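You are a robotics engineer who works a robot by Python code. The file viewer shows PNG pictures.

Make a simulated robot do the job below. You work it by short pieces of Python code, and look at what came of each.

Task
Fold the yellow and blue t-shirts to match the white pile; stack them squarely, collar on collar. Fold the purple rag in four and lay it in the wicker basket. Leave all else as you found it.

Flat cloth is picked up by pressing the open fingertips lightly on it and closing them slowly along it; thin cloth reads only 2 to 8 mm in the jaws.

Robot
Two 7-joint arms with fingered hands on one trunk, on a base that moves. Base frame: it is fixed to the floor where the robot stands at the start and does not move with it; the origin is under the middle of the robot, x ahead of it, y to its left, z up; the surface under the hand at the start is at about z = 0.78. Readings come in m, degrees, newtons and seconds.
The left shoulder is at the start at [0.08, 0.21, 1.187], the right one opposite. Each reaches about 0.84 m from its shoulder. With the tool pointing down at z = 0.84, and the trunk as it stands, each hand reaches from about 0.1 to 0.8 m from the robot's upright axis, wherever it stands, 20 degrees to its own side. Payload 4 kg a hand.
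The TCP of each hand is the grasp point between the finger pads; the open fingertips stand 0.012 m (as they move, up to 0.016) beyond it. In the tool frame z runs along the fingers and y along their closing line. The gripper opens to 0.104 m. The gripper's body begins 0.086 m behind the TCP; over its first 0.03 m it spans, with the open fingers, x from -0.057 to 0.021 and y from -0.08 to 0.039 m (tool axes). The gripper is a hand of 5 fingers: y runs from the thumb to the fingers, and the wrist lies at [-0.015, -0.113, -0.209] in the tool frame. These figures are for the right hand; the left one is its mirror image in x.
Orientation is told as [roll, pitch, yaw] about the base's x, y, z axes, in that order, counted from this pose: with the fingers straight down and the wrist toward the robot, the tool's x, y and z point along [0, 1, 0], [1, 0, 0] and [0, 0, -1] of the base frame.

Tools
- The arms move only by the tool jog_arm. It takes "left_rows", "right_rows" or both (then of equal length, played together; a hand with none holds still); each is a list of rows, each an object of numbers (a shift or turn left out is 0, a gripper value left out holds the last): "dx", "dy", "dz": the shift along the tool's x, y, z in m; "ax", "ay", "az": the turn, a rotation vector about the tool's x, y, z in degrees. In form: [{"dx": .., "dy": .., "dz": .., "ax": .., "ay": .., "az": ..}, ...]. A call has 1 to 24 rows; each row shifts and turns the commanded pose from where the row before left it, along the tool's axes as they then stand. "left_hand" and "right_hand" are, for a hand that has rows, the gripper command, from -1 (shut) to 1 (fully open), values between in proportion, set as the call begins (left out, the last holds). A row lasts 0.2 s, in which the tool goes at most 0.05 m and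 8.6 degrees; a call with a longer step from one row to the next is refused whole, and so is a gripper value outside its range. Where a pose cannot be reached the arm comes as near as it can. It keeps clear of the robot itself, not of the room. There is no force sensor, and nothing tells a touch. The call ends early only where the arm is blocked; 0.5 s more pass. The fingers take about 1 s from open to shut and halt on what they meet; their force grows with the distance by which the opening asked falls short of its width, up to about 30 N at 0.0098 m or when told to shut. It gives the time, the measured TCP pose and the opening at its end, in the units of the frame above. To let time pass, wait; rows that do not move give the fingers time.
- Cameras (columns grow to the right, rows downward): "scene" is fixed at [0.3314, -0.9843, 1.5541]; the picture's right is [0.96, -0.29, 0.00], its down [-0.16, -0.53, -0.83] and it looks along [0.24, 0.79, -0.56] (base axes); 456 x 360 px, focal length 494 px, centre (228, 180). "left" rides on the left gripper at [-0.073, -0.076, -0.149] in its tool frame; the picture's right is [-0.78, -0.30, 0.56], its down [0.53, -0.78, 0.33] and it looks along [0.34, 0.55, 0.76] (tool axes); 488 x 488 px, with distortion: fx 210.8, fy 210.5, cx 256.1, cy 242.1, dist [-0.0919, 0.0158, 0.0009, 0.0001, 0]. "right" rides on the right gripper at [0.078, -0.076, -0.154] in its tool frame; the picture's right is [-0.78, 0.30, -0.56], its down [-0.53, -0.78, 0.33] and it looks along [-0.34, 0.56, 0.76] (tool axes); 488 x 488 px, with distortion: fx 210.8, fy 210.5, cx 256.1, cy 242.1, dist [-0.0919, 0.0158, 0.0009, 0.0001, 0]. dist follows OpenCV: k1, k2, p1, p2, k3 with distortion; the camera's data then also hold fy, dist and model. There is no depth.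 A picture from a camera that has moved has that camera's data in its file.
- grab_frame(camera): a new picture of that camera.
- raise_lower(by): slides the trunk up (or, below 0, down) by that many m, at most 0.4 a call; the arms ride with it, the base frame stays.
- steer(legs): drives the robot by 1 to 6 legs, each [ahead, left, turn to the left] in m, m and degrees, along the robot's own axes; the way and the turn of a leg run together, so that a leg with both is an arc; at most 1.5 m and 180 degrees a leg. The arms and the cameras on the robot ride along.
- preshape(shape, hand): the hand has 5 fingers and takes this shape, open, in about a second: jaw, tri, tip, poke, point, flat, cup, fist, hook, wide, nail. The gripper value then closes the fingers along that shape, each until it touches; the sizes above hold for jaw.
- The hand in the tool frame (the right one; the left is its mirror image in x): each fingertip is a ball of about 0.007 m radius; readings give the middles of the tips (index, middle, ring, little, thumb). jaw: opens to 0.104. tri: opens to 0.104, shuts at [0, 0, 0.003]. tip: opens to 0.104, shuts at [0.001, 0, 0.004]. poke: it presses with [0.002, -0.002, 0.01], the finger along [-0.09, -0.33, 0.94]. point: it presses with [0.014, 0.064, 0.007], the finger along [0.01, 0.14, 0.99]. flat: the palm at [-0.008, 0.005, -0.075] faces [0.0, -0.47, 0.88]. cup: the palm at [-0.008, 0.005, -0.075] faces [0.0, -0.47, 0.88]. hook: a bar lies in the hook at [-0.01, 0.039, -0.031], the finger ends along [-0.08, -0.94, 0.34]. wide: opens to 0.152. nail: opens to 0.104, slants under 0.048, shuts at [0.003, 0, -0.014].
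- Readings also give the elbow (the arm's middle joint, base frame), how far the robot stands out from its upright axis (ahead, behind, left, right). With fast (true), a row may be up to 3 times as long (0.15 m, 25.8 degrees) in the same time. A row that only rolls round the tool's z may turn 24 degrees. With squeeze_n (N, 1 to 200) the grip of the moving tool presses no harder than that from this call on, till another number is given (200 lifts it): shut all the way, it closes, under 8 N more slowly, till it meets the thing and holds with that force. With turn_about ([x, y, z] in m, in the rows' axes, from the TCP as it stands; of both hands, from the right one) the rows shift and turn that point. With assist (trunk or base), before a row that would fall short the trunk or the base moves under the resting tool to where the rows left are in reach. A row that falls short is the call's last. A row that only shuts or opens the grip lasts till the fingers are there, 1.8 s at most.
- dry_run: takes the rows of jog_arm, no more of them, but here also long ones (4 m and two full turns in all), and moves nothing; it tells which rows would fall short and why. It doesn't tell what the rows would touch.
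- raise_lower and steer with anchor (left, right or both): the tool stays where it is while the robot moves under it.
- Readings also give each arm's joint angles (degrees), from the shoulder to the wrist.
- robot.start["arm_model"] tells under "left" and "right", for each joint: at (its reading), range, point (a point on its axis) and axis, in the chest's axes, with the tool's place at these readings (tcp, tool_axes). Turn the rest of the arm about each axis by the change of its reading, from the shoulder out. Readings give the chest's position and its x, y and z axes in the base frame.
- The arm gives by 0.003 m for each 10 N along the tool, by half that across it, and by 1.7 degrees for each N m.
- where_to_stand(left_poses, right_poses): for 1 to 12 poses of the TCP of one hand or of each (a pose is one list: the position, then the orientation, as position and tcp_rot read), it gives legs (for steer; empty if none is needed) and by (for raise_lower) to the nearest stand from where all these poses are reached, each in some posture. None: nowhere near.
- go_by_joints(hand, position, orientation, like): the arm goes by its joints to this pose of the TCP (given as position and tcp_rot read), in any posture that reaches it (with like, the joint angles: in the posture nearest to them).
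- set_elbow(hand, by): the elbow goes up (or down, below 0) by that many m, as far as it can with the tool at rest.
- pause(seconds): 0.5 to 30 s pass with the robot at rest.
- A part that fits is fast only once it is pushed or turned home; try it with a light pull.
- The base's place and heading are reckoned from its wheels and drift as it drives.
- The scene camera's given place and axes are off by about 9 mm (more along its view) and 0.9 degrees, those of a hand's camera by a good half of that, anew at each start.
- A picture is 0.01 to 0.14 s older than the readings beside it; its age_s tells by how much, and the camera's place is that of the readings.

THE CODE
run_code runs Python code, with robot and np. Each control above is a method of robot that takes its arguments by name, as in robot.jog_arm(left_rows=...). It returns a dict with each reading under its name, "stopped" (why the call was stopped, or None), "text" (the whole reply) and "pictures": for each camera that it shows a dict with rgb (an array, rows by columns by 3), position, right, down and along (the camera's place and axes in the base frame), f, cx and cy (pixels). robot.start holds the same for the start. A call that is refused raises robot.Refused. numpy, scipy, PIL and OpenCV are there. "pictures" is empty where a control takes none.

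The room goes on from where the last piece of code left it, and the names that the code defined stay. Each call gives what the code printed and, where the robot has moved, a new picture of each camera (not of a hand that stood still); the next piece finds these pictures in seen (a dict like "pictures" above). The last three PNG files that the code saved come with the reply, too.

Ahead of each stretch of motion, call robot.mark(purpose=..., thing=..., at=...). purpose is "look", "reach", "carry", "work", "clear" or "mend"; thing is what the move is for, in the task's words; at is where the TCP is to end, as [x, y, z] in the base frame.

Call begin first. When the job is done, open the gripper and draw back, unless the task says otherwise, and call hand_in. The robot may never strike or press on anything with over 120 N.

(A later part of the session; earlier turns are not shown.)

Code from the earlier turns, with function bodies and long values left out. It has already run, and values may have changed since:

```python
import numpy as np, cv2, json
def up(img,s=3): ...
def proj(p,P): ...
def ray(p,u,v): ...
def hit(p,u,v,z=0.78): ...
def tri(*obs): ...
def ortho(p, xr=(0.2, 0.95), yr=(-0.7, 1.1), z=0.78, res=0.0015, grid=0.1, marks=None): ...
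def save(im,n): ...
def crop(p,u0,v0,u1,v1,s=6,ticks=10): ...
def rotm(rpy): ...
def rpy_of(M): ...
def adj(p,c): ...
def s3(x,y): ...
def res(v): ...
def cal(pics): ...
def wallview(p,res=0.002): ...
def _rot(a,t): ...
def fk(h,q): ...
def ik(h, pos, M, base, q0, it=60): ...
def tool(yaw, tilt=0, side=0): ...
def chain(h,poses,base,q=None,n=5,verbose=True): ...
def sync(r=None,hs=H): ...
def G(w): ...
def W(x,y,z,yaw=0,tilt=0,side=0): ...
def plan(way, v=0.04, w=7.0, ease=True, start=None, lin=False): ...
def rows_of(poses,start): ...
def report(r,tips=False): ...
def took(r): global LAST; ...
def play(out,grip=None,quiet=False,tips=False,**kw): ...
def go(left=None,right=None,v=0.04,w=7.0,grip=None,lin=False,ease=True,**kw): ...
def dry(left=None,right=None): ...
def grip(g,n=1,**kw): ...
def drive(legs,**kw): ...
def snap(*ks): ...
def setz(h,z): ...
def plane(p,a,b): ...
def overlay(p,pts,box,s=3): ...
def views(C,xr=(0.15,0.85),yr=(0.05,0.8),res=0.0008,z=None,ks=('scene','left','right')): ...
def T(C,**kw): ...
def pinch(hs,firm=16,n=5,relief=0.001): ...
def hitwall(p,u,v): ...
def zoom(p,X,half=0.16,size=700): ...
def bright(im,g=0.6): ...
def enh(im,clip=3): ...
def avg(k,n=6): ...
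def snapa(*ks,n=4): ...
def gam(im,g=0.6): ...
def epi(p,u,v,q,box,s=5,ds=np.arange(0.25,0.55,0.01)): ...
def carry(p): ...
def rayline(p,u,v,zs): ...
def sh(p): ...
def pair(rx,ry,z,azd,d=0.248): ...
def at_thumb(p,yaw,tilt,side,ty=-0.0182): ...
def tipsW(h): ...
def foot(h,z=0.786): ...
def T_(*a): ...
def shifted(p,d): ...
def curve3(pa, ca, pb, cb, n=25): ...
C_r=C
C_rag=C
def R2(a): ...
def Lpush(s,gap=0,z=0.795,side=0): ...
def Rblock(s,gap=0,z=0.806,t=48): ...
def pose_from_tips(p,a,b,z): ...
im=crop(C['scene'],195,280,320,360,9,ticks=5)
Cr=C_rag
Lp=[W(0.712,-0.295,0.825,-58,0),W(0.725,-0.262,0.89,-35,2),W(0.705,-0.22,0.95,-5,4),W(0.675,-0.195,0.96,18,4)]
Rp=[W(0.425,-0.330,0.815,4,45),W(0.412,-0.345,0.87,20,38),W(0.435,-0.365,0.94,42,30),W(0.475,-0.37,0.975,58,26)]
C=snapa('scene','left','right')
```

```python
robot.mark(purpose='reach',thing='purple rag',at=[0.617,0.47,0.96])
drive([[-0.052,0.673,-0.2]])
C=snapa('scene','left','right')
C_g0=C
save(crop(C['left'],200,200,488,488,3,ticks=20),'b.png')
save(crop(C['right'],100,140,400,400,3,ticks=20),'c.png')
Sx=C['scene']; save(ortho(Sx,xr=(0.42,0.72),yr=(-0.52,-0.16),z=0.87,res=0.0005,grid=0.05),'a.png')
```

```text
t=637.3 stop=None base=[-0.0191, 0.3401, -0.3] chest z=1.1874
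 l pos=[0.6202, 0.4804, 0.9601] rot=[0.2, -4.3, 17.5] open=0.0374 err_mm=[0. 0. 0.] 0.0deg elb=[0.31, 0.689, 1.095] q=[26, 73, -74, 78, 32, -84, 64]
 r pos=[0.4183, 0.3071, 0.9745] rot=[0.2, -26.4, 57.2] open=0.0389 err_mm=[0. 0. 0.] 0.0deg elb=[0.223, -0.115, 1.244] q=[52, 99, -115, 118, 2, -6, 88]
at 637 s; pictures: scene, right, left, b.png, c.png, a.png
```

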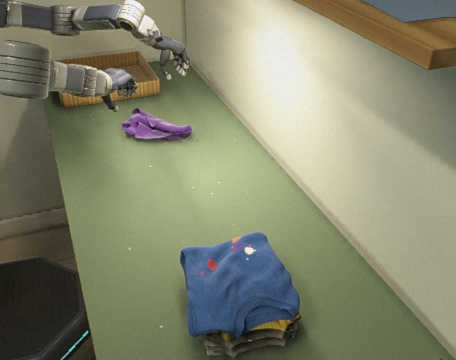

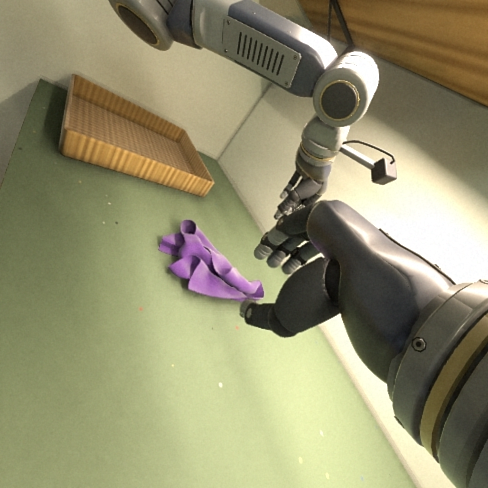

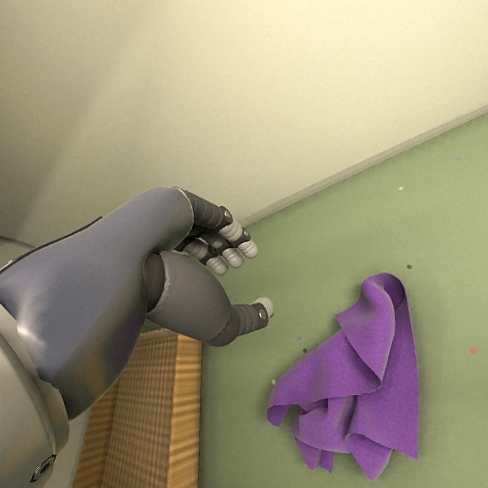

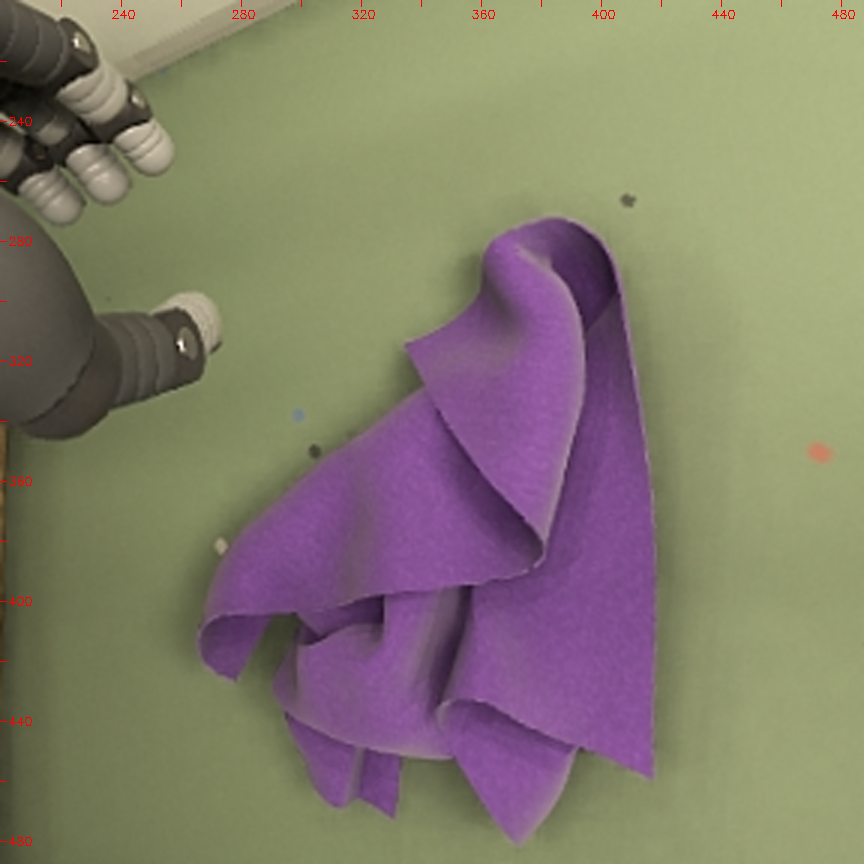

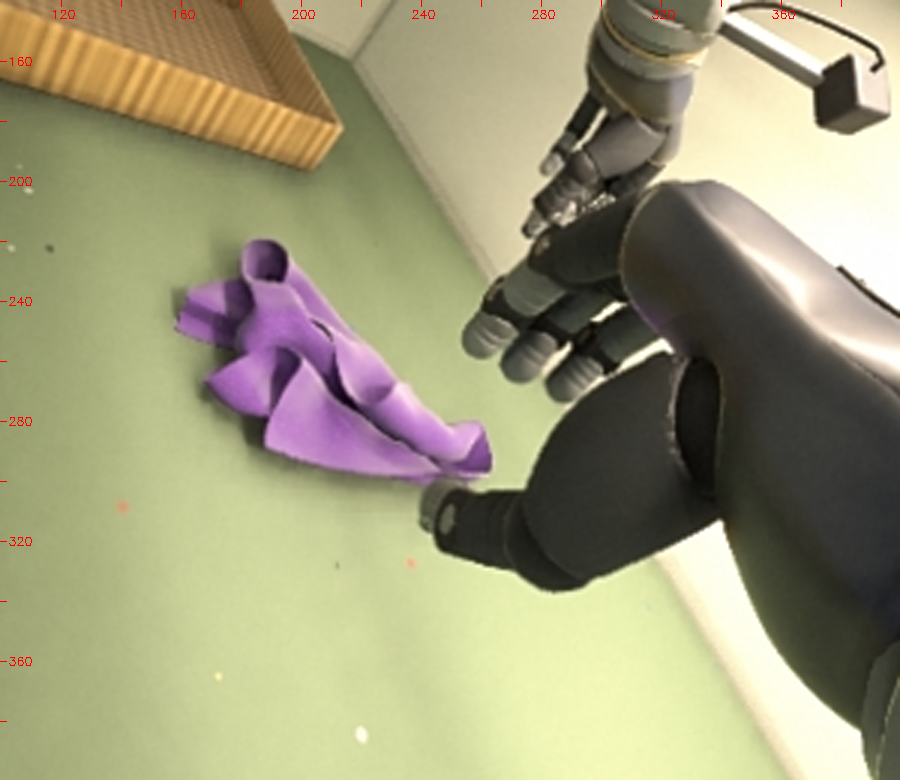

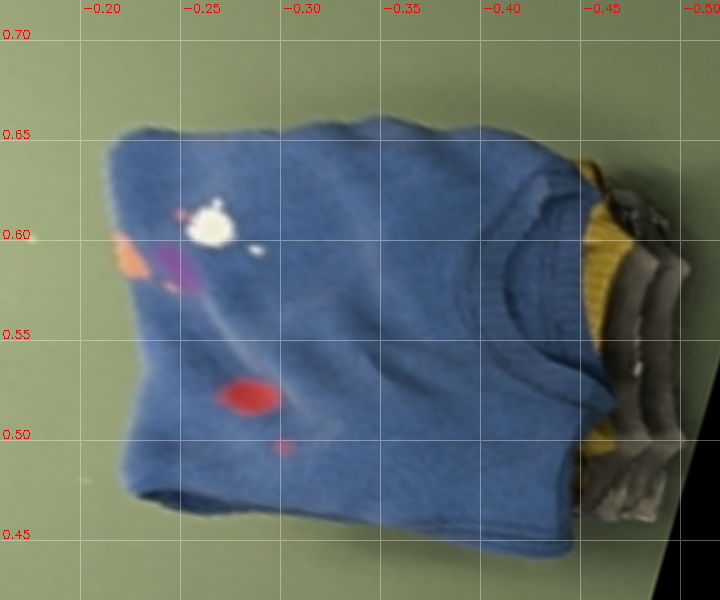

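```python
print('B',T(C,l=(417,458.5),r=(187.5,288)))
print('A',T(C,l=(335,314),r=(231,267)))
print('speck',np.round(hit(C['left'],473,350.5,z=0.781),4),np.round(hit(C['right'],236.5,327.5,z=0.781),4),np.round(hit(C['scene'],168,148.5,z=0.781),4),np.round(hit(C_rag['left'],396.5,227,z=0.781),4))
print('edge B-P'); E=curve3(C['left'],[(417.5,440),(418,420),(417.5,390),(415,360)],C['right'],[(187.5,288),(200,293),(220,297),(245,298),(263,297)])
print('pleatB',T(C,l=(352,433),r=(198,257)),'pleatA',T(C,l=(380,386),r=(222,272)))
for z in (0.795,0.805): print(z,[np.round(hit(C['left'],*uv,z=z),3)[:2] for uv in [(335,314),(350,307),(360,297),(341,329),(350,345),(391,448),(373,480)]])
save(ortho(C['left'],xr=(0.42,0.68),yr=(0.34,0.60),z=0.80,res=0.0003,grid=0.02),'a.png')
```

```text
B (array([0.4656, 0.4028, 0.8018]), [0.0004, 0.0004])
A (array([0.6098, 0.4675, 0.7833]), [0.0041, 0.0041])
speck [0.5553 0.3268 0.781 ] [0.5588 0.3289 0.781 ] [0.55   0.3384 0.781 ] [0.5579 0.3318 0.781 ]
edge B-P
(417.5, 440) [195. 291.] [0.48  0.398 0.8  ] 0.0
(418, 420) [203.1 293.6] [0.496 0.394 0.798] 0.0001
(417.5, 390) [216.4 296.3] [0.522 0.387 0.799] 0.0001
(415, 360) [229.4 297.4] [0.55  0.382 0.801] 0.0
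pleatB (array([0.4868, 0.453 , 0.827 ]), [0.0001, 0.0001]) pleatA (array([0.529 , 0.4194, 0.8289]), [0.0015, 0.0015])
0.795 [array([0.61 , 0.461]), array([0.616, 0.439]), array([0.627, 0.424]), array([0.59 , 0.456]), array([0.57 , 0.448]), array([0.469, 0.424]), array([0.439, 0.448])]
0.805 [array([0.608, 0.458]), array([0.614, 0.437]), array([0.625, 0.423]), array([0.589, 0.453]), array([0.57 , 0.446]), array([0.472, 0.423]), array([0.443, 0.445])]
at 637 s; pictures: a.png
```

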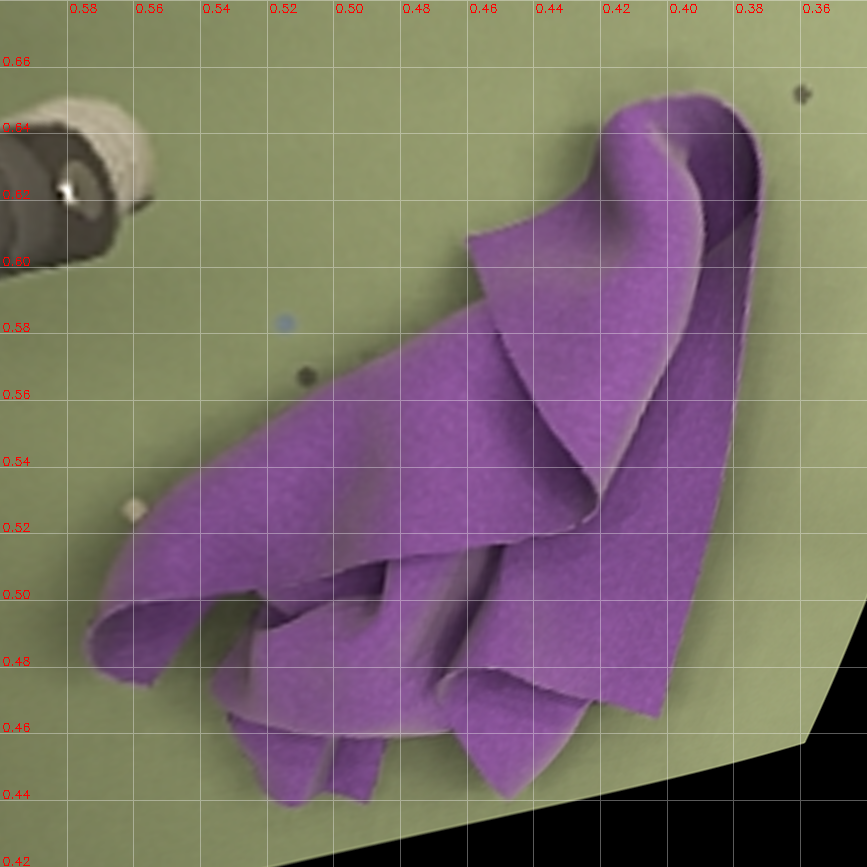

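```python
uR=np.array([np.cos(np.radians(70)),np.sin(np.radians(70))]); pR=np.array([0.490,0.418])
pL=np.array([0.6095,0.443])
Rp=[W(0.445,0.335,0.91,62,34),W(*(pR-0.04*uR),0.835,68,43),W(*(pR-0.026*uR),0.8095,70,45),W(*(pR-0.004*uR),0.8085,70,45)]
Lp=[W(0.617,0.465,0.90,21,2),W(0.612,0.447,0.84,24,-3),W(*pL,0.812,25,-4),W(*pL,0.7928,25,-4)]
dry(Lp,Rp)
robot.mark(purpose='reach',thing='purple rag',at=[0.61,0.443,0.793])
go(Lp,Rp,v=[0.03,0.022,0.012,0.007],w=6,grip={'left':0.028,'right':0.03},tips=True)
C=snapa('scene','left','right')
save(crop(C['scene'],90,70,220,170,7),'a.png')
save(crop(C['left'],190,210,380,400,5,ticks=10),'b.png')
save(crop(C['right'],160,180,360,380,5,ticks=10),'c.png')
print(np.round(tipsW('left'),4)); print(np.round(tipsW('right'),4))
```

```text
every row is in reach
left fingertips at the last pose, as now bent (base frame): [[0.634, 0.449, 0.787], [0.627, 0.464, 0.787], [0.62, 0.479, 0.791], [0.617, 0.495, 0.803], [0.586, 0.433, 0.792]]
right fingertips at the last pose, as now bent (base frame): [[0.49, 0.438, 0.825], [0.506, 0.432, 0.825], [0.521, 0.424, 0.828], [0.533, 0.412, 0.838], [0.484, 0.398, 0.787]]
t=640.7 stop=None base=[-0.0192, 0.3402, -0.3] chest z=1.1882
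 l pos=[0.61, 0.4444, 0.7943] rot=[-0.4, 4.0, 25.0] open=0.0285 err_mm=[0.5 1.4 1.5] 0.4deg elb=[0.304, 0.635, 1.0341] q=[15, 60, -78, 59, 26, -73, 75]
   tips=[[-0.0058, 0.0211, 0.0044], [0.0111, 0.0214, 0.0027], [0.027, 0.022, 0.0001], [0.0431, 0.0241, -0.0114], [0.0003, -0.0219, 0.0027]] z=[0.7885 0.79   0.7925 0.8037 0.7931]
 r pos=[0.4884, 0.4157, 0.8081] rot=[0.1, -44.9, 69.9] open=0.0289 err_mm=[-0.2  1.5 -0.4] 0.1deg elb=[0.227, -0.008, 0.982] q=[34, 46, -98, 65, -14, 30, 57]
   tips=[[0.0061, 0.0224, 0.0035], [-0.0108, 0.0223, 0.0032], [-0.027, 0.022, 0.0001], [-0.0425, 0.024, -0.012], [0.0008, -0.0231, 0.0024]] z=[0.8214 0.8216 0.8235 0.8335 0.7901]
[[0.6313 0.4479 0.7885]
 [0.6245 0.4634 0.79  ]
 [0.6185 0.4781 0.7925]
 [0.6142 0.494  0.8037]
 [0.5899 0.4353 0.7931]]
[[0.489  0.435  0.8214]
 [0.5047 0.429  0.8216]
 [0.5191 0.4212 0.8235]
 [0.5313 0.4091 0.8335]
 [0.4826 0.4022 0.7901]]
at 641 s; pictures: scene, right, left, a.png, b.png, c.png
```

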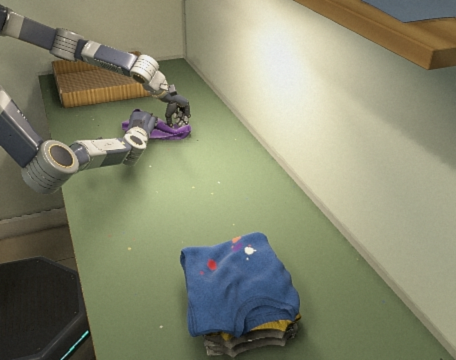

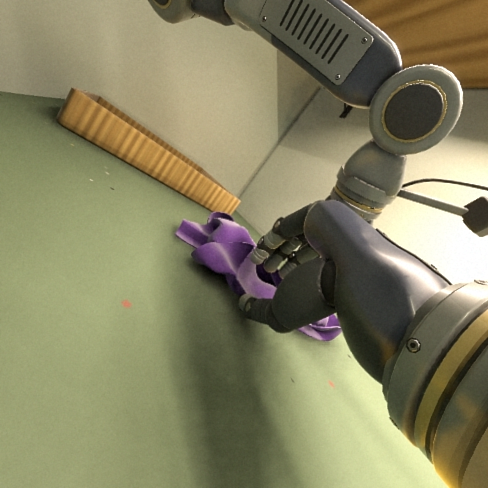

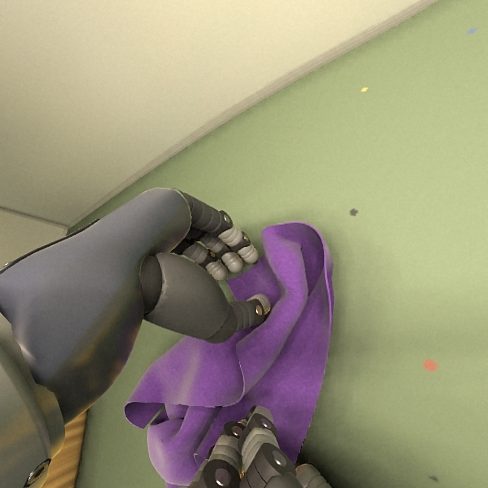

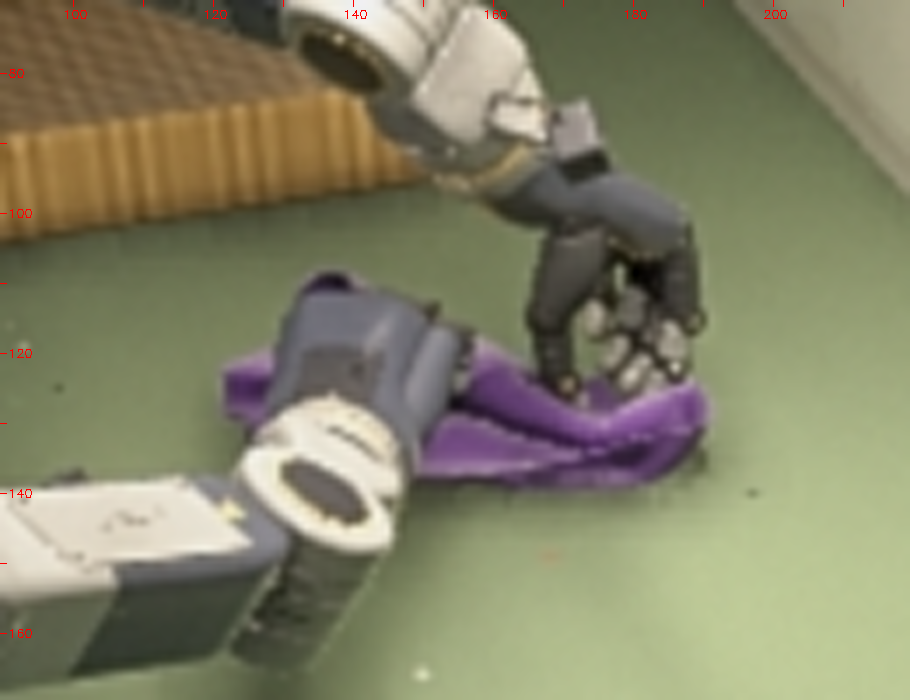

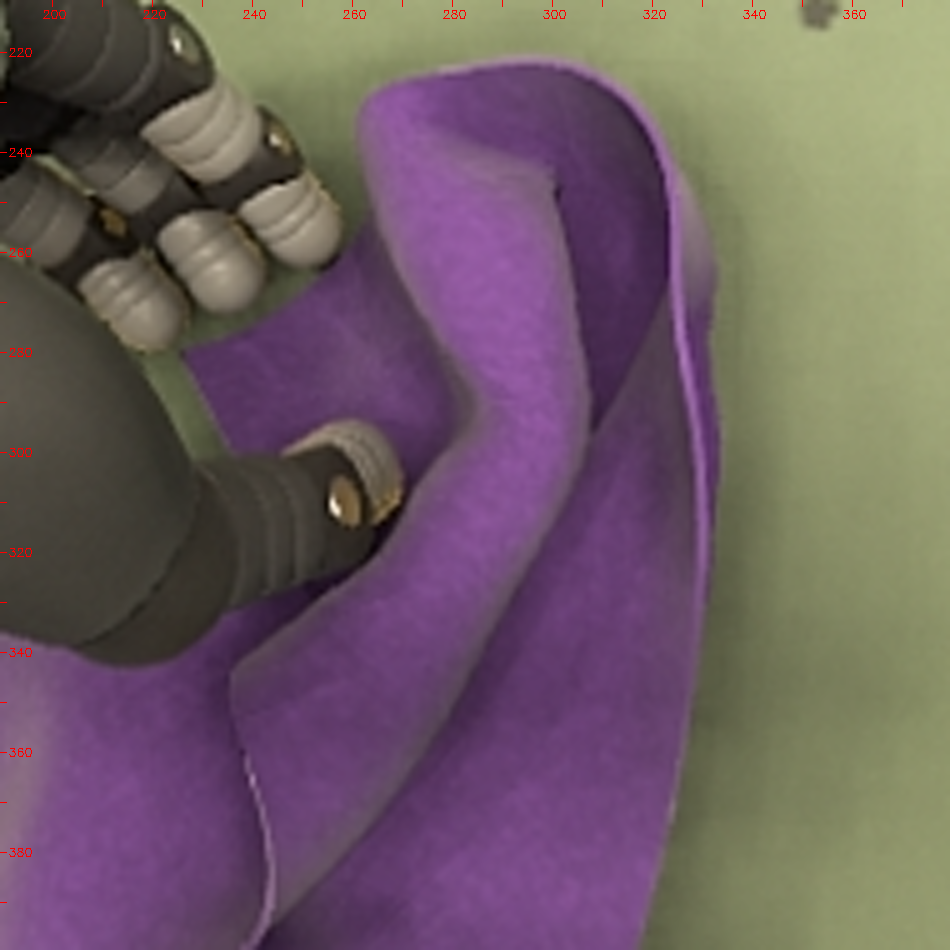

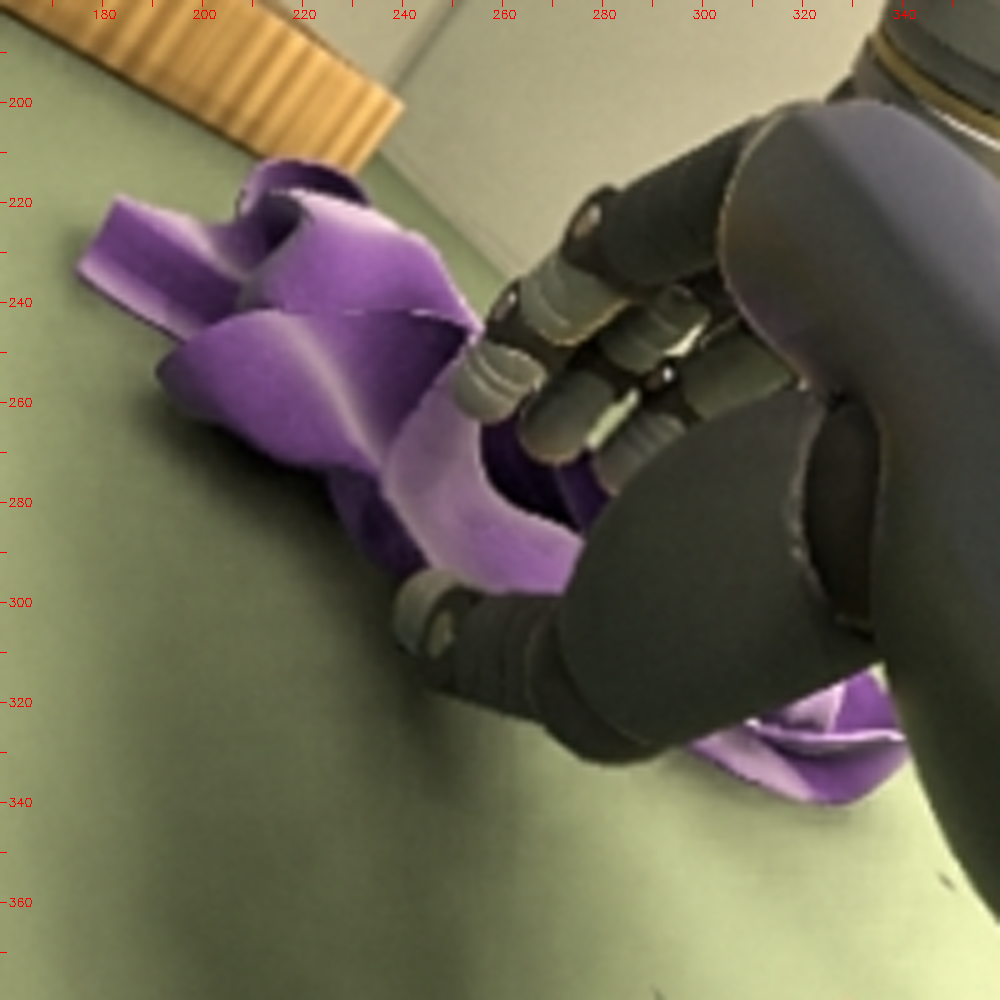

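```python
im=crop(C['left'],190,370,360,488,7,ticks=10); save(np.clip(255*(im/255.)**0.6,0,255).astype(np.uint8),'a.png')
im=crop(C['right'],210,240,300,330,11,ticks=5); save(np.clip(255*(im/255.)**0.6,0,255).astype(np.uint8),'b.png')
print(np.round(proj(C['left'],tipsW('right')),1))
for X in [(0.4656,0.4028,0.8018),(0.48,0.398,0.80),(0.496,0.394,0.798),(0.4656,0.4028,0.785),(0.48,0.398,0.785)]:
    print(X,np.round(proj(C['left'],np.array(X)),1),np.round(proj(C['right'],np.array(X)),1))
```

```text
[[229.6 478.6]
 [238.8 452.2]
 [248.7 430.5]
 [258.1 420. ]
 [302.8 480.4]]
(0.4656, 0.4028, 0.8018) [295.4 531. ] [236.  285.4]
(0.48, 0.398, 0.8) [303.9 500.3] [249.6 295.3]
(0.496, 0.394, 0.798) [311.1 468.2] [262.9 304.2]
(0.4656, 0.4028, 0.785) [305.4 506.7] [224.  300.8]
(0.48, 0.398, 0.785) [312.1 482.6] [239.  308.3]
at 641 s; pictures: a.png, b.png
```

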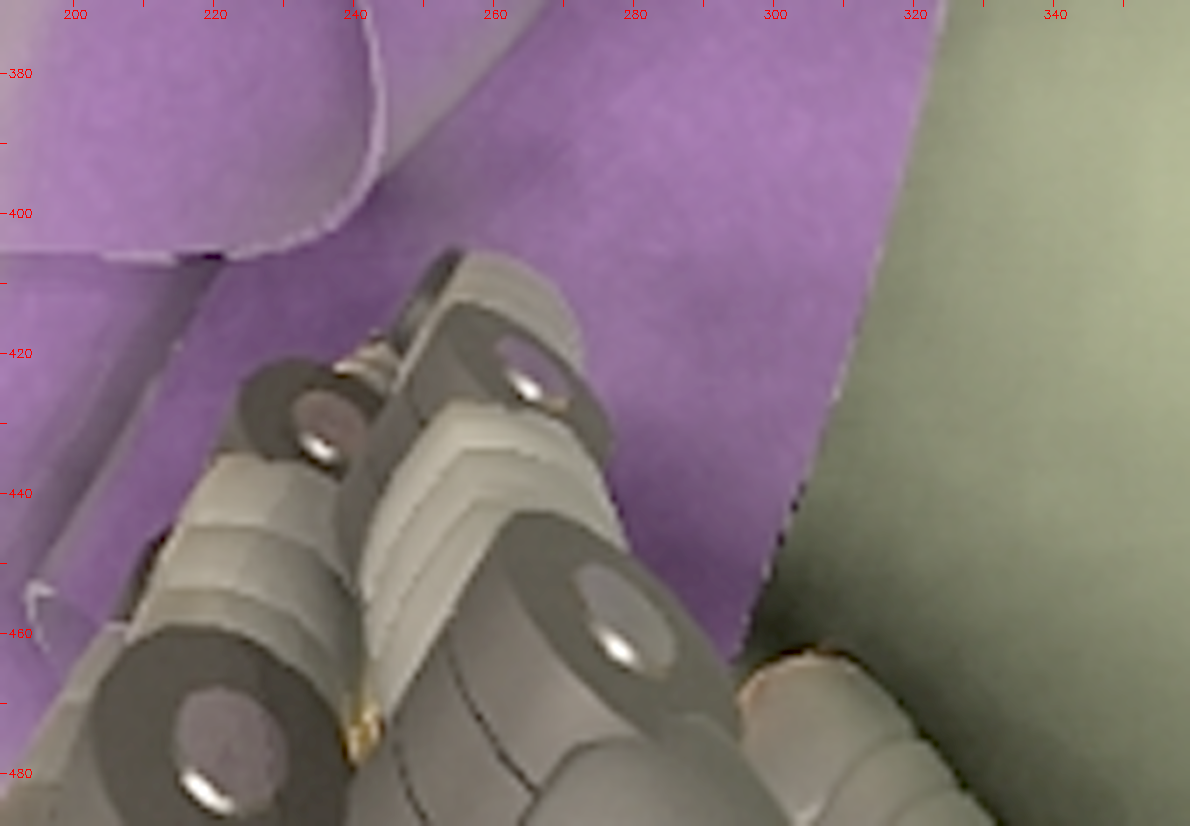

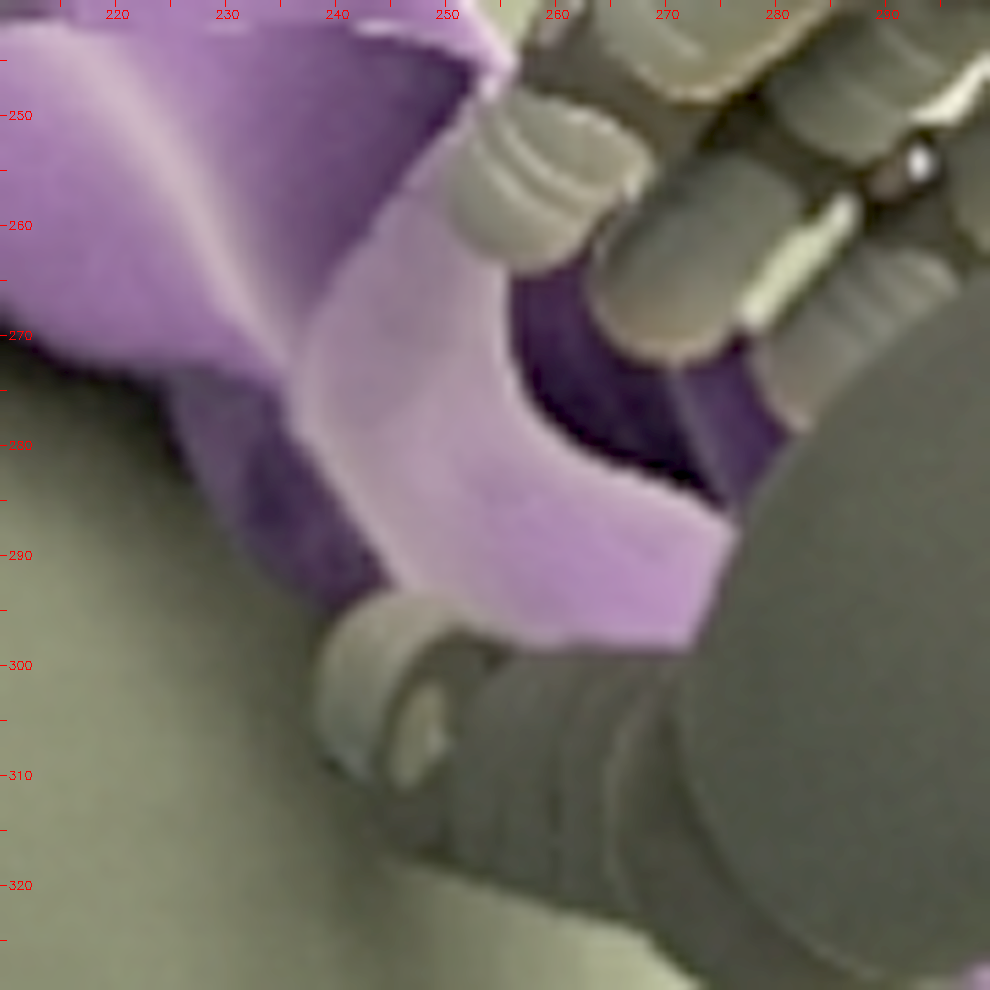

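```python
uL=np.array([np.cos(np.radians(25)),np.sin(np.radians(25))])
Lr=[W(*(pL+uL*d),0.7926,25,t) for d,t in zip((0.003,0.006,0.009,0.011,0.012,0.012,0.012,0.012,0.012),(-4,-3,-2,-1,0,0,0,0,0))]
Rr=[W(0.4875,0.413,0.8062,70,38),W(0.4865,0.411,0.8038,70,31),W(0.486,0.4095,0.8012,70,24),W(0.485,0.408,0.799,70,17),W(0.484,0.405,0.797,70,12),W(0.4825,0.401,0.796,70,9),W(0.481,0.396,0.7952,70,6),W(0.4795,0.392,0.7945,70,4),W(0.4785,0.389,0.794,70,3)]
dry(Lr,Rr)
play({'left':Lr,'right':Rr},{'left':0},squeeze_n=7.5,tips=True)
C=snapa('scene','left','right')
im=crop(C['left'],170,190,390,488,3,ticks=10); save(im,'a.png')
im=crop(C['right'],160,180,360,380,5,ticks=10); save(np.clip(255*(im/255.)**0.75,0,255).astype(np.uint8),'b.png')
print(np.round(tipsW('right'),4))
```

```text
every row is in reach
left fingertips at the last pose, as now bent (base frame): [[0.642, 0.452, 0.789], [0.635, 0.468, 0.79], [0.629, 0.482, 0.793], [0.624, 0.498, 0.805], [0.6, 0.439, 0.79]]
right fingertips at the last pose, as now bent (base frame): [[0.48, 0.413, 0.791], [0.496, 0.407, 0.792], [0.511, 0.401, 0.796], [0.527, 0.397, 0.808], [0.471, 0.368, 0.79]]
t=642.9 stop=None base=[-0.0191, 0.3402, -0.3] chest z=1.1882
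 l pos=[0.6206, 0.4494, 0.7927] rot=[0.1, 0.0, 25.0] open=0.0 err_mm=[0.2 1.3 0.1] 0.1deg elb=[0.304, 0.633, 1.033] q=[15, 60, -80, 59, 22, -71, 77]
   tips=[[-0.0063, 0.0003, 0.0031], [0.0111, 0.0012, 0.0036], [0.027, -0.0001, -0.0005], [0.043, 0.0021, -0.0116], [0.0015, -0.0085, 0.0007]] z=[0.7896 0.7891 0.7932 0.8044 0.792 ]
 r pos=[0.4782, 0.3902, 0.794] rot=[0.1, -2.9, 70.0] open=0.0289 err_mm=[-0.3  1.2  0. ] 0.1deg elb=[0.354, 0.093, 1.224] q=[4, 94, -142, 74, 1, 9, 103]
   tips=[[0.0061, 0.0224, 0.0035], [-0.0108, 0.0223, 0.0032], [-0.027, 0.022, 0.0001], [-0.0425, 0.024, -0.012], [0.0008, -0.0231, 0.0024]] z=[0.7916 0.7919 0.795  0.8071 0.7904]
[[0.4802 0.4135 0.7916]
 [0.496  0.4076 0.7919]
 [0.5111 0.4016 0.795 ]
 [0.5261 0.3976 0.8071]
 [0.4696 0.3689 0.7904]]
at 643 s; pictures: scene, right, left, a.png, b.png
```

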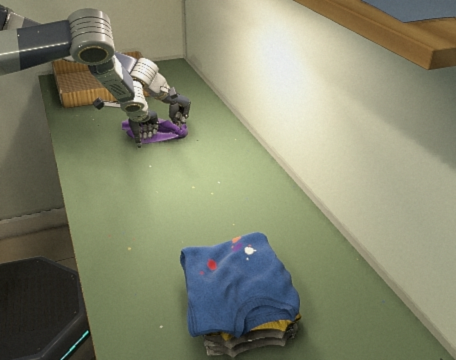

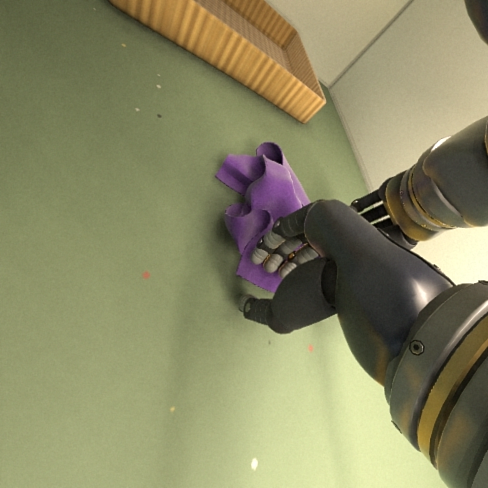

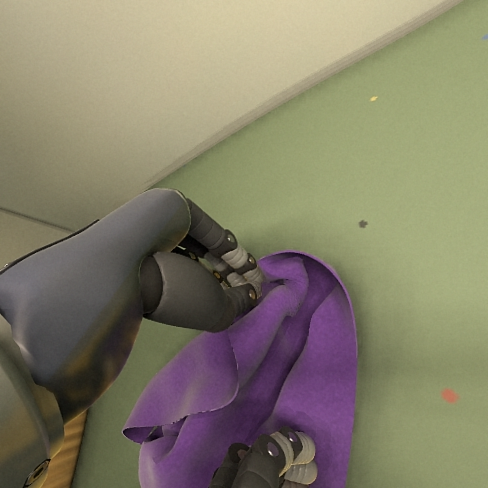

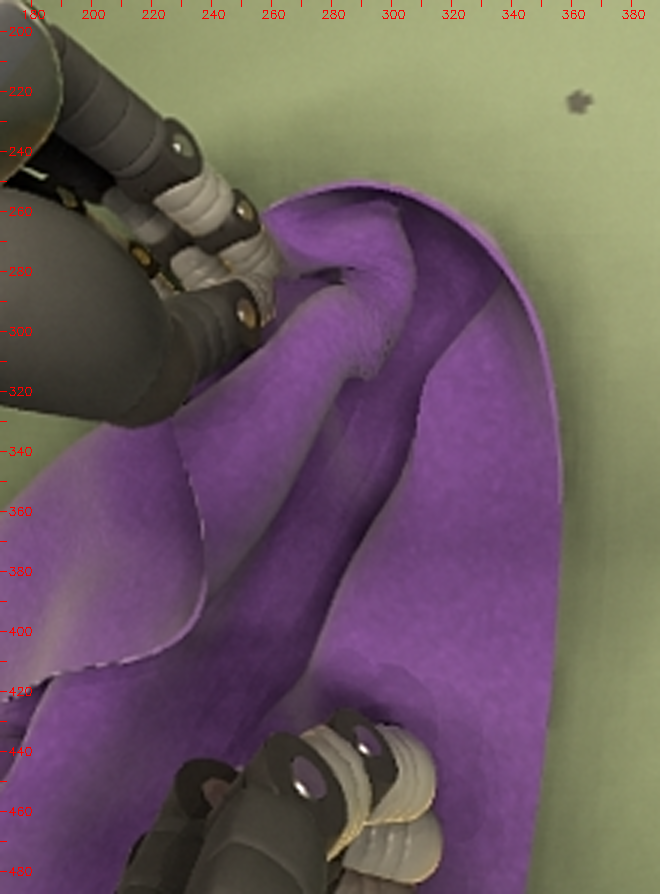

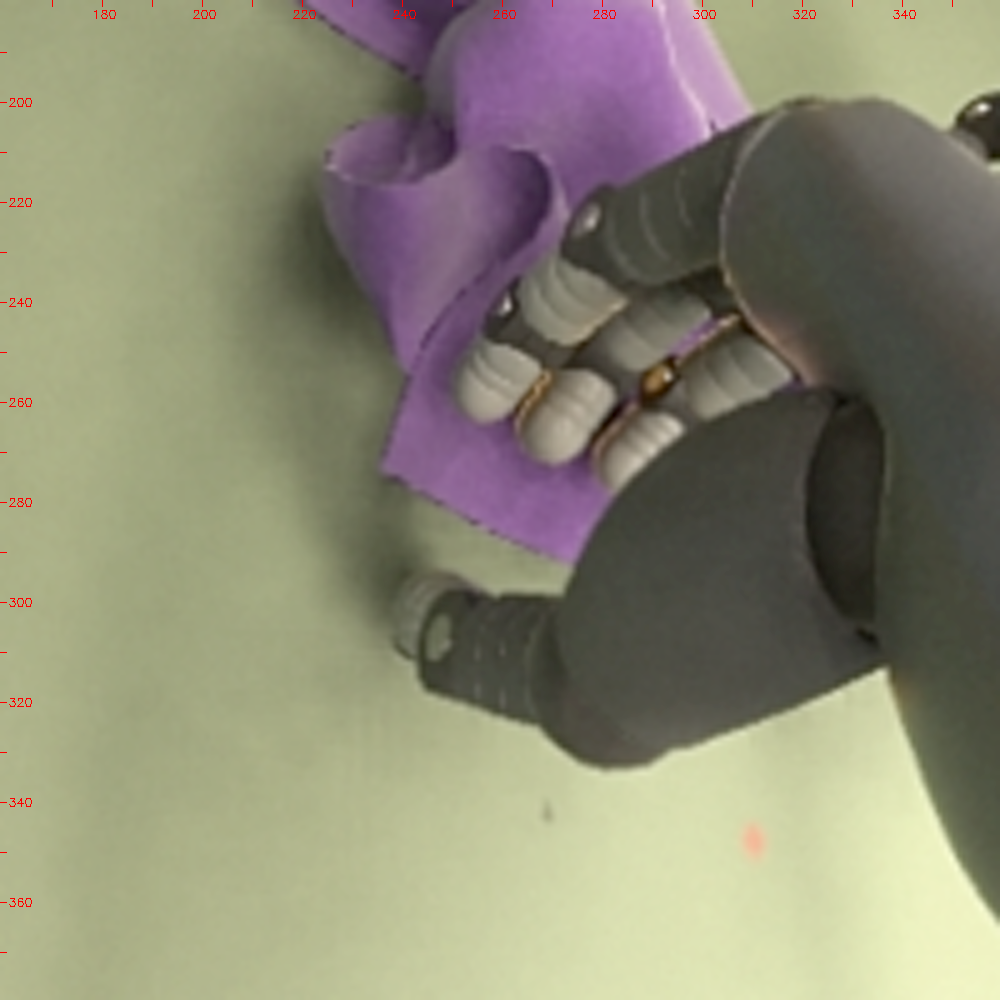

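```python
Rr=[W(0.478,0.3875,0.792,70,1),W(0.4775,0.386,0.7914,70,0)]+[W(0.477,0.3845,0.7914,70,0)]*5
play({'right':Rr},{'right':0},squeeze_n=7.5,tips=True)
robot.mark(purpose='work',thing='purple rag',at=[0.55,0.41,0.825])
go([W(0.626,0.455,0.825,20,0)],[W(0.470,0.378,0.825,72,0)],v=0.012,w=5,tips=True)
C=snapa('scene','left','right')
im=crop(C['left'],170,190,390,488,3,ticks=10); save(im,'a.png')
im=crop(C['right'],160,180,360,380,5,ticks=10); save(np.clip(255*(im/255.)**0.75,0,255).astype(np.uint8),'b.png')
save(crop(C['scene'],90,70,220,170,7),'c.png')
```

```text
t=644.8 stop=None base=[-0.0192, 0.3402, -0.3] chest z=1.1882
 l pos=[0.6205, 0.4495, 0.7925] rot=[0.1, 0.0, 25.0] open=0.0 err_mm=[ 0.1  1.4 -0.1] 0.1deg elb=[0.304, 0.633, 1.033] q=[15, 60, -80, 59, 22, -71, 77]
   tips=[[-0.0063, 0.0003, 0.0031], [0.0109, -0.0003, 0.0026], [0.027, -0.0001, -0.0005], [0.043, 0.0021, -0.0116], [0.0015, -0.0085, 0.0007]] z=[0.7894 0.7899 0.793  0.8042 0.7918]
 r pos=[0.4766, 0.3855, 0.7918] rot=[0.1, 0.1, 70.0] open=0.0 err_mm=[-0.4  1.   0.4] 0.1deg elb=[0.354, 0.11, 1.236] q=[1, 96, -145, 74, 3, 10, 106]
   tips=[[0.0058, 0.0064, 0.0034], [-0.0106, 0.0036, 0.004], [-0.0284, 0.0004, 0.0001], [-0.0436, 0.0021, -0.0127], [0.0005, -0.0036, 0.0027]] z=[0.7884 0.7878 0.7916 0.8044 0.7891]
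t=646.9 stop=None base=[-0.0192, 0.3402, -0.3] chest z=1.1878
 l pos=[0.626, 0.4551, 0.8251] rot=[-0.1, 0.0, 20.0] open=0.0007 err_mm=[0.  0.1 0.1] 0.1deg elb=[0.306, 0.65, 1.046] q=[18, 63, -80, 63, 26, -71, 71]
   tips=[[-0.0059, 0.0008, 0.0031], [0.0105, 0.0006, 0.0027], [0.0278, 0.0029, 0.0002], [0.0434, 0.0061, -0.0123], [0.0015, -0.0085, 0.0007]] z=[0.822  0.8224 0.8249 0.8373 0.8244]
 r pos=[0.4694, 0.3798, 0.8252] rot=[0.2, 0.1, 71.8] open=0.0 err_mm=[-0.6  1.8  0.2] 0.3deg elb=[0.347, 0.102, 1.267] q=[3, 102, -145, 79, 3, 12, 106]
   tips=[[0.0057, 0.0072, 0.004], [-0.0118, 0.0027, 0.0039], [-0.0289, 0.0038, 0.0], [-0.0422, 0.0044, -0.013], [0.0006, -0.0029, 0.0037]] z=[0.8212 0.8213 0.8251 0.838  0.8215]
at 647 s; pictures: scene, right, left, a.png, b.png, c.png
```

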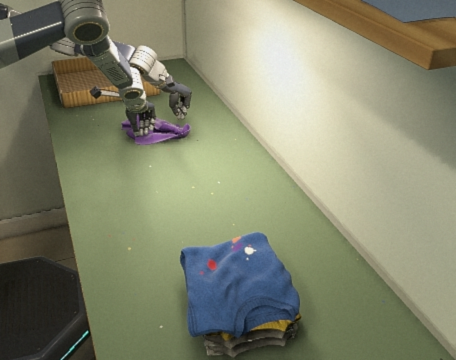

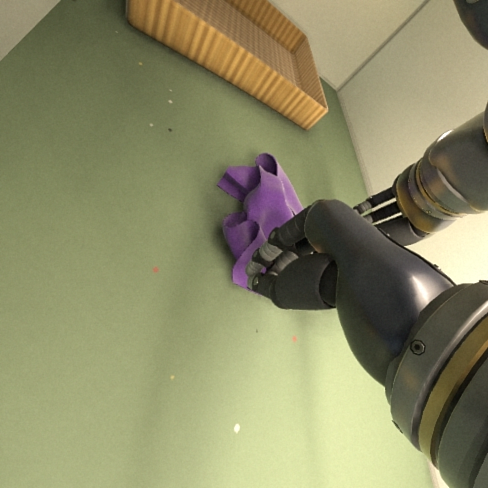

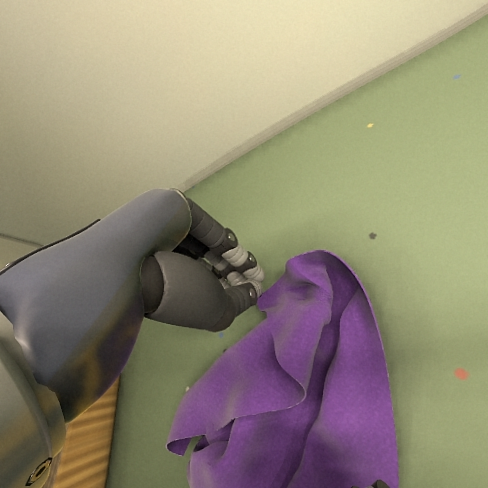

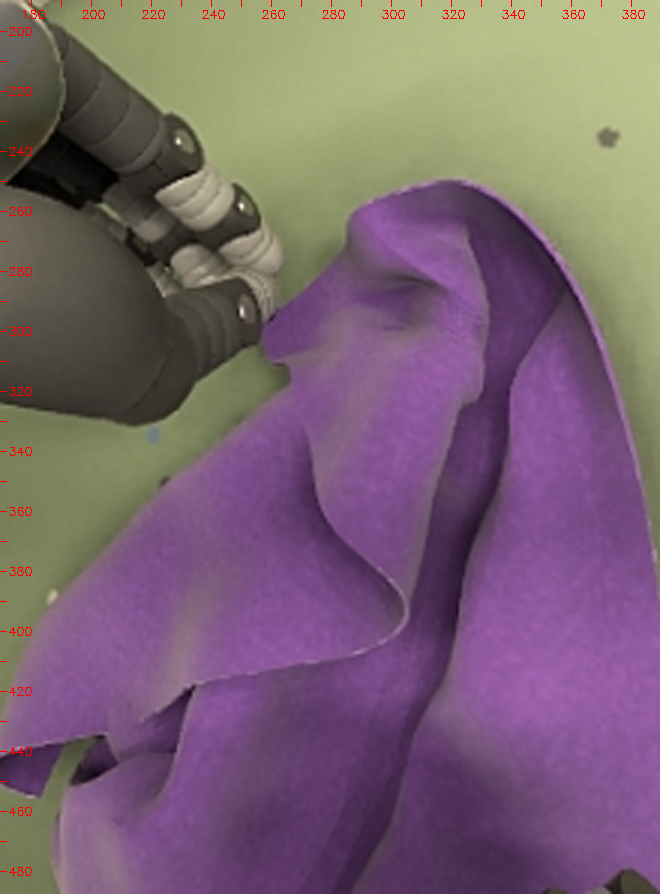

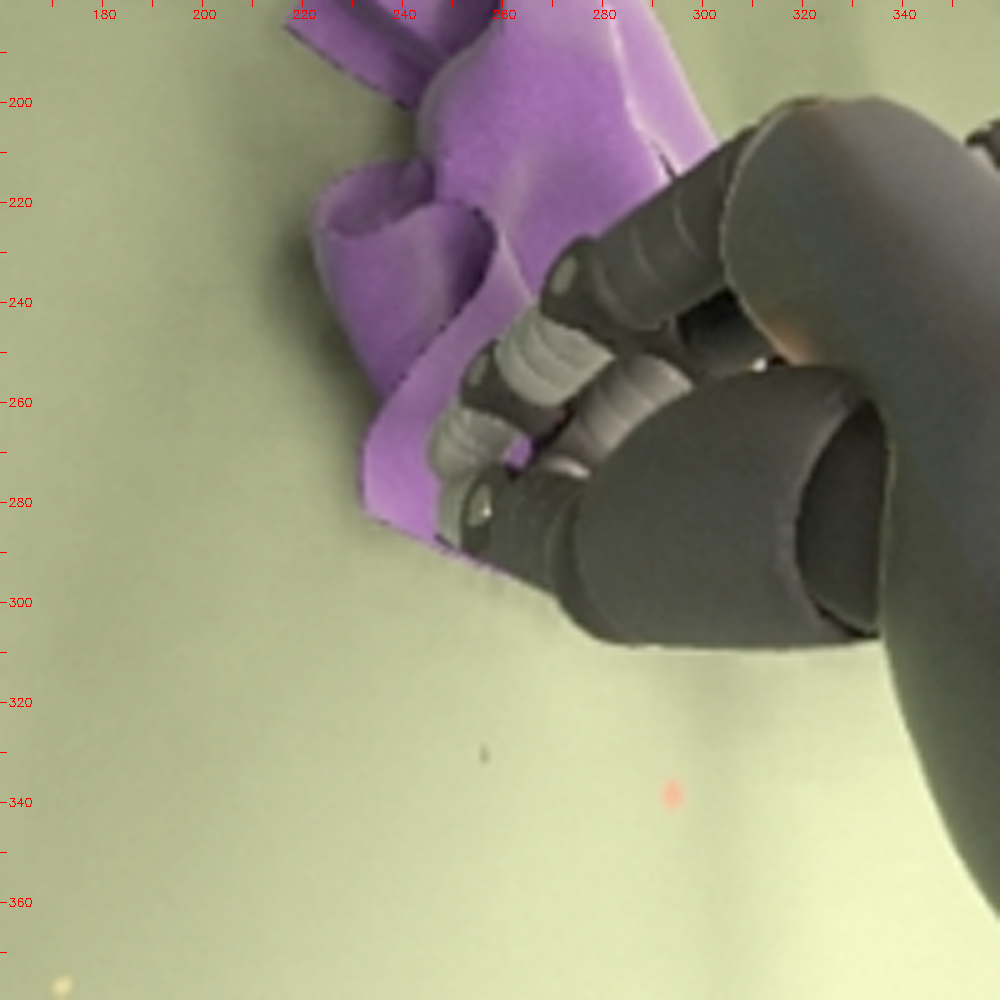

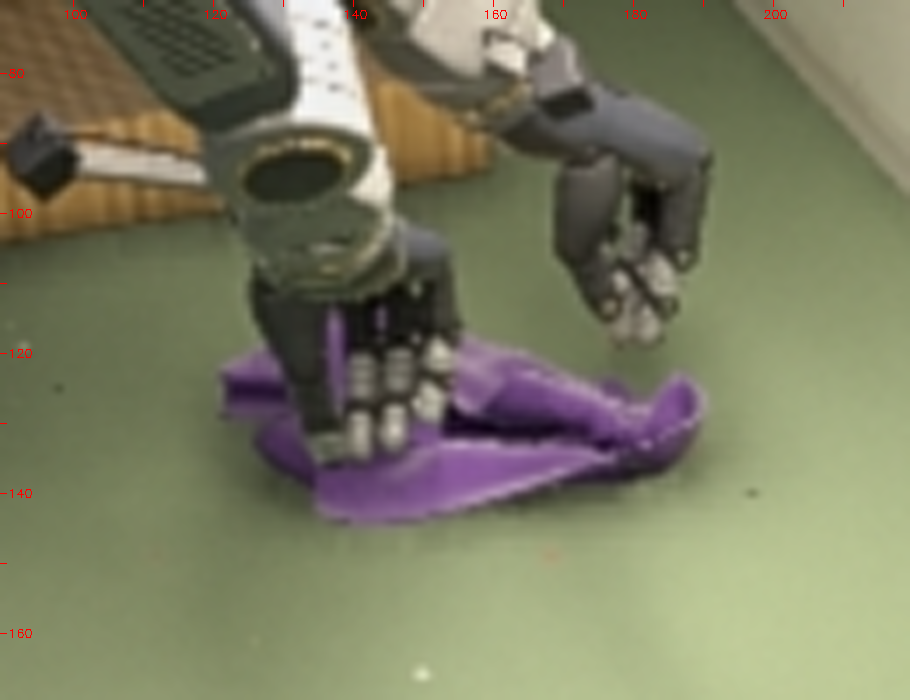

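```python
C_g1=C
for z in (0.783,0.79,0.80): print(z,'B',[np.round(hit(C['right'],*uv,z=z),4)[:2] for uv in [(232.5,282),(260,294),(232,268),(238,259)]],np.round(proj(C['scene'],hit(C['right'],232.5,282,z=z)+np.array([-0.007,0.011,0])),1))
print('edge B-P L',[np.round(hit(C['left'],*uv,z=0.785),4)[:2] for uv in [(398,480),(396,440),(389,385)]])
for z in (0.785,0.795,0.805): print(z,'A',[np.round(hit(C['left'],*uv,z=z),4)[:2] for uv in [(257,305),(261,311),(270,288),(285,272),(266,321)]],np.round(proj(C['scene'],hit(C['left'],257,305,z=z)+np.array([-0.005,0.011,0])),1))
save(ortho(C['left'],xr=(0.47,0.68),yr=(0.34,0.54),z=0.792,res=0.00022,grid=0.02),'a.png')
im=crop(C['left'],240,240,350,350,9,ticks=10); save(np.clip(255*(im/255.)**0.7,0,255).astype(np.uint8),'b.png')
save(crop(C['scene'],120,105,200,150,12,ticks=5),'c.png')
```

```text
0.783 B [array([0.47  , 0.3831]), array([0.5058, 0.3754]), array([0.4679, 0.3983]), array([0.4743, 0.4102])] [137.3 142.9]
0.79 B [array([0.4665, 0.3812]), array([0.501 , 0.3738]), array([0.4645, 0.3958]), array([0.4707, 0.4074])] [136.  141.4]
0.8 B [array([0.4615, 0.3785]), array([0.4943, 0.3715]), array([0.4596, 0.3924]), array([0.4655, 0.4033])] [134.3 139.2]
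edge B-P L [array([0.4964, 0.3735]), array([0.5169, 0.3704]), array([0.5481, 0.3688])]
0.785 A [array([0.6111, 0.473 ]), array([0.605 , 0.4685]), array([0.6261, 0.4574]), array([0.6394, 0.44  ]), array([0.5954, 0.4632])] [176.2 124.2]
0.795 A [array([0.6096, 0.4665]), array([0.6039, 0.4622]), array([0.6238, 0.4517]), array([0.6363, 0.4352]), array([0.5948, 0.4572])] [176.  122.4]
0.805 A [array([0.6082, 0.4599]), array([0.6027, 0.4559]), array([0.6215, 0.446 ]), array([0.6333, 0.4305]), array([0.5942, 0.4512])] [175.8 120.7]
at 647 s; pictures: a.png, b.png, c.png
```

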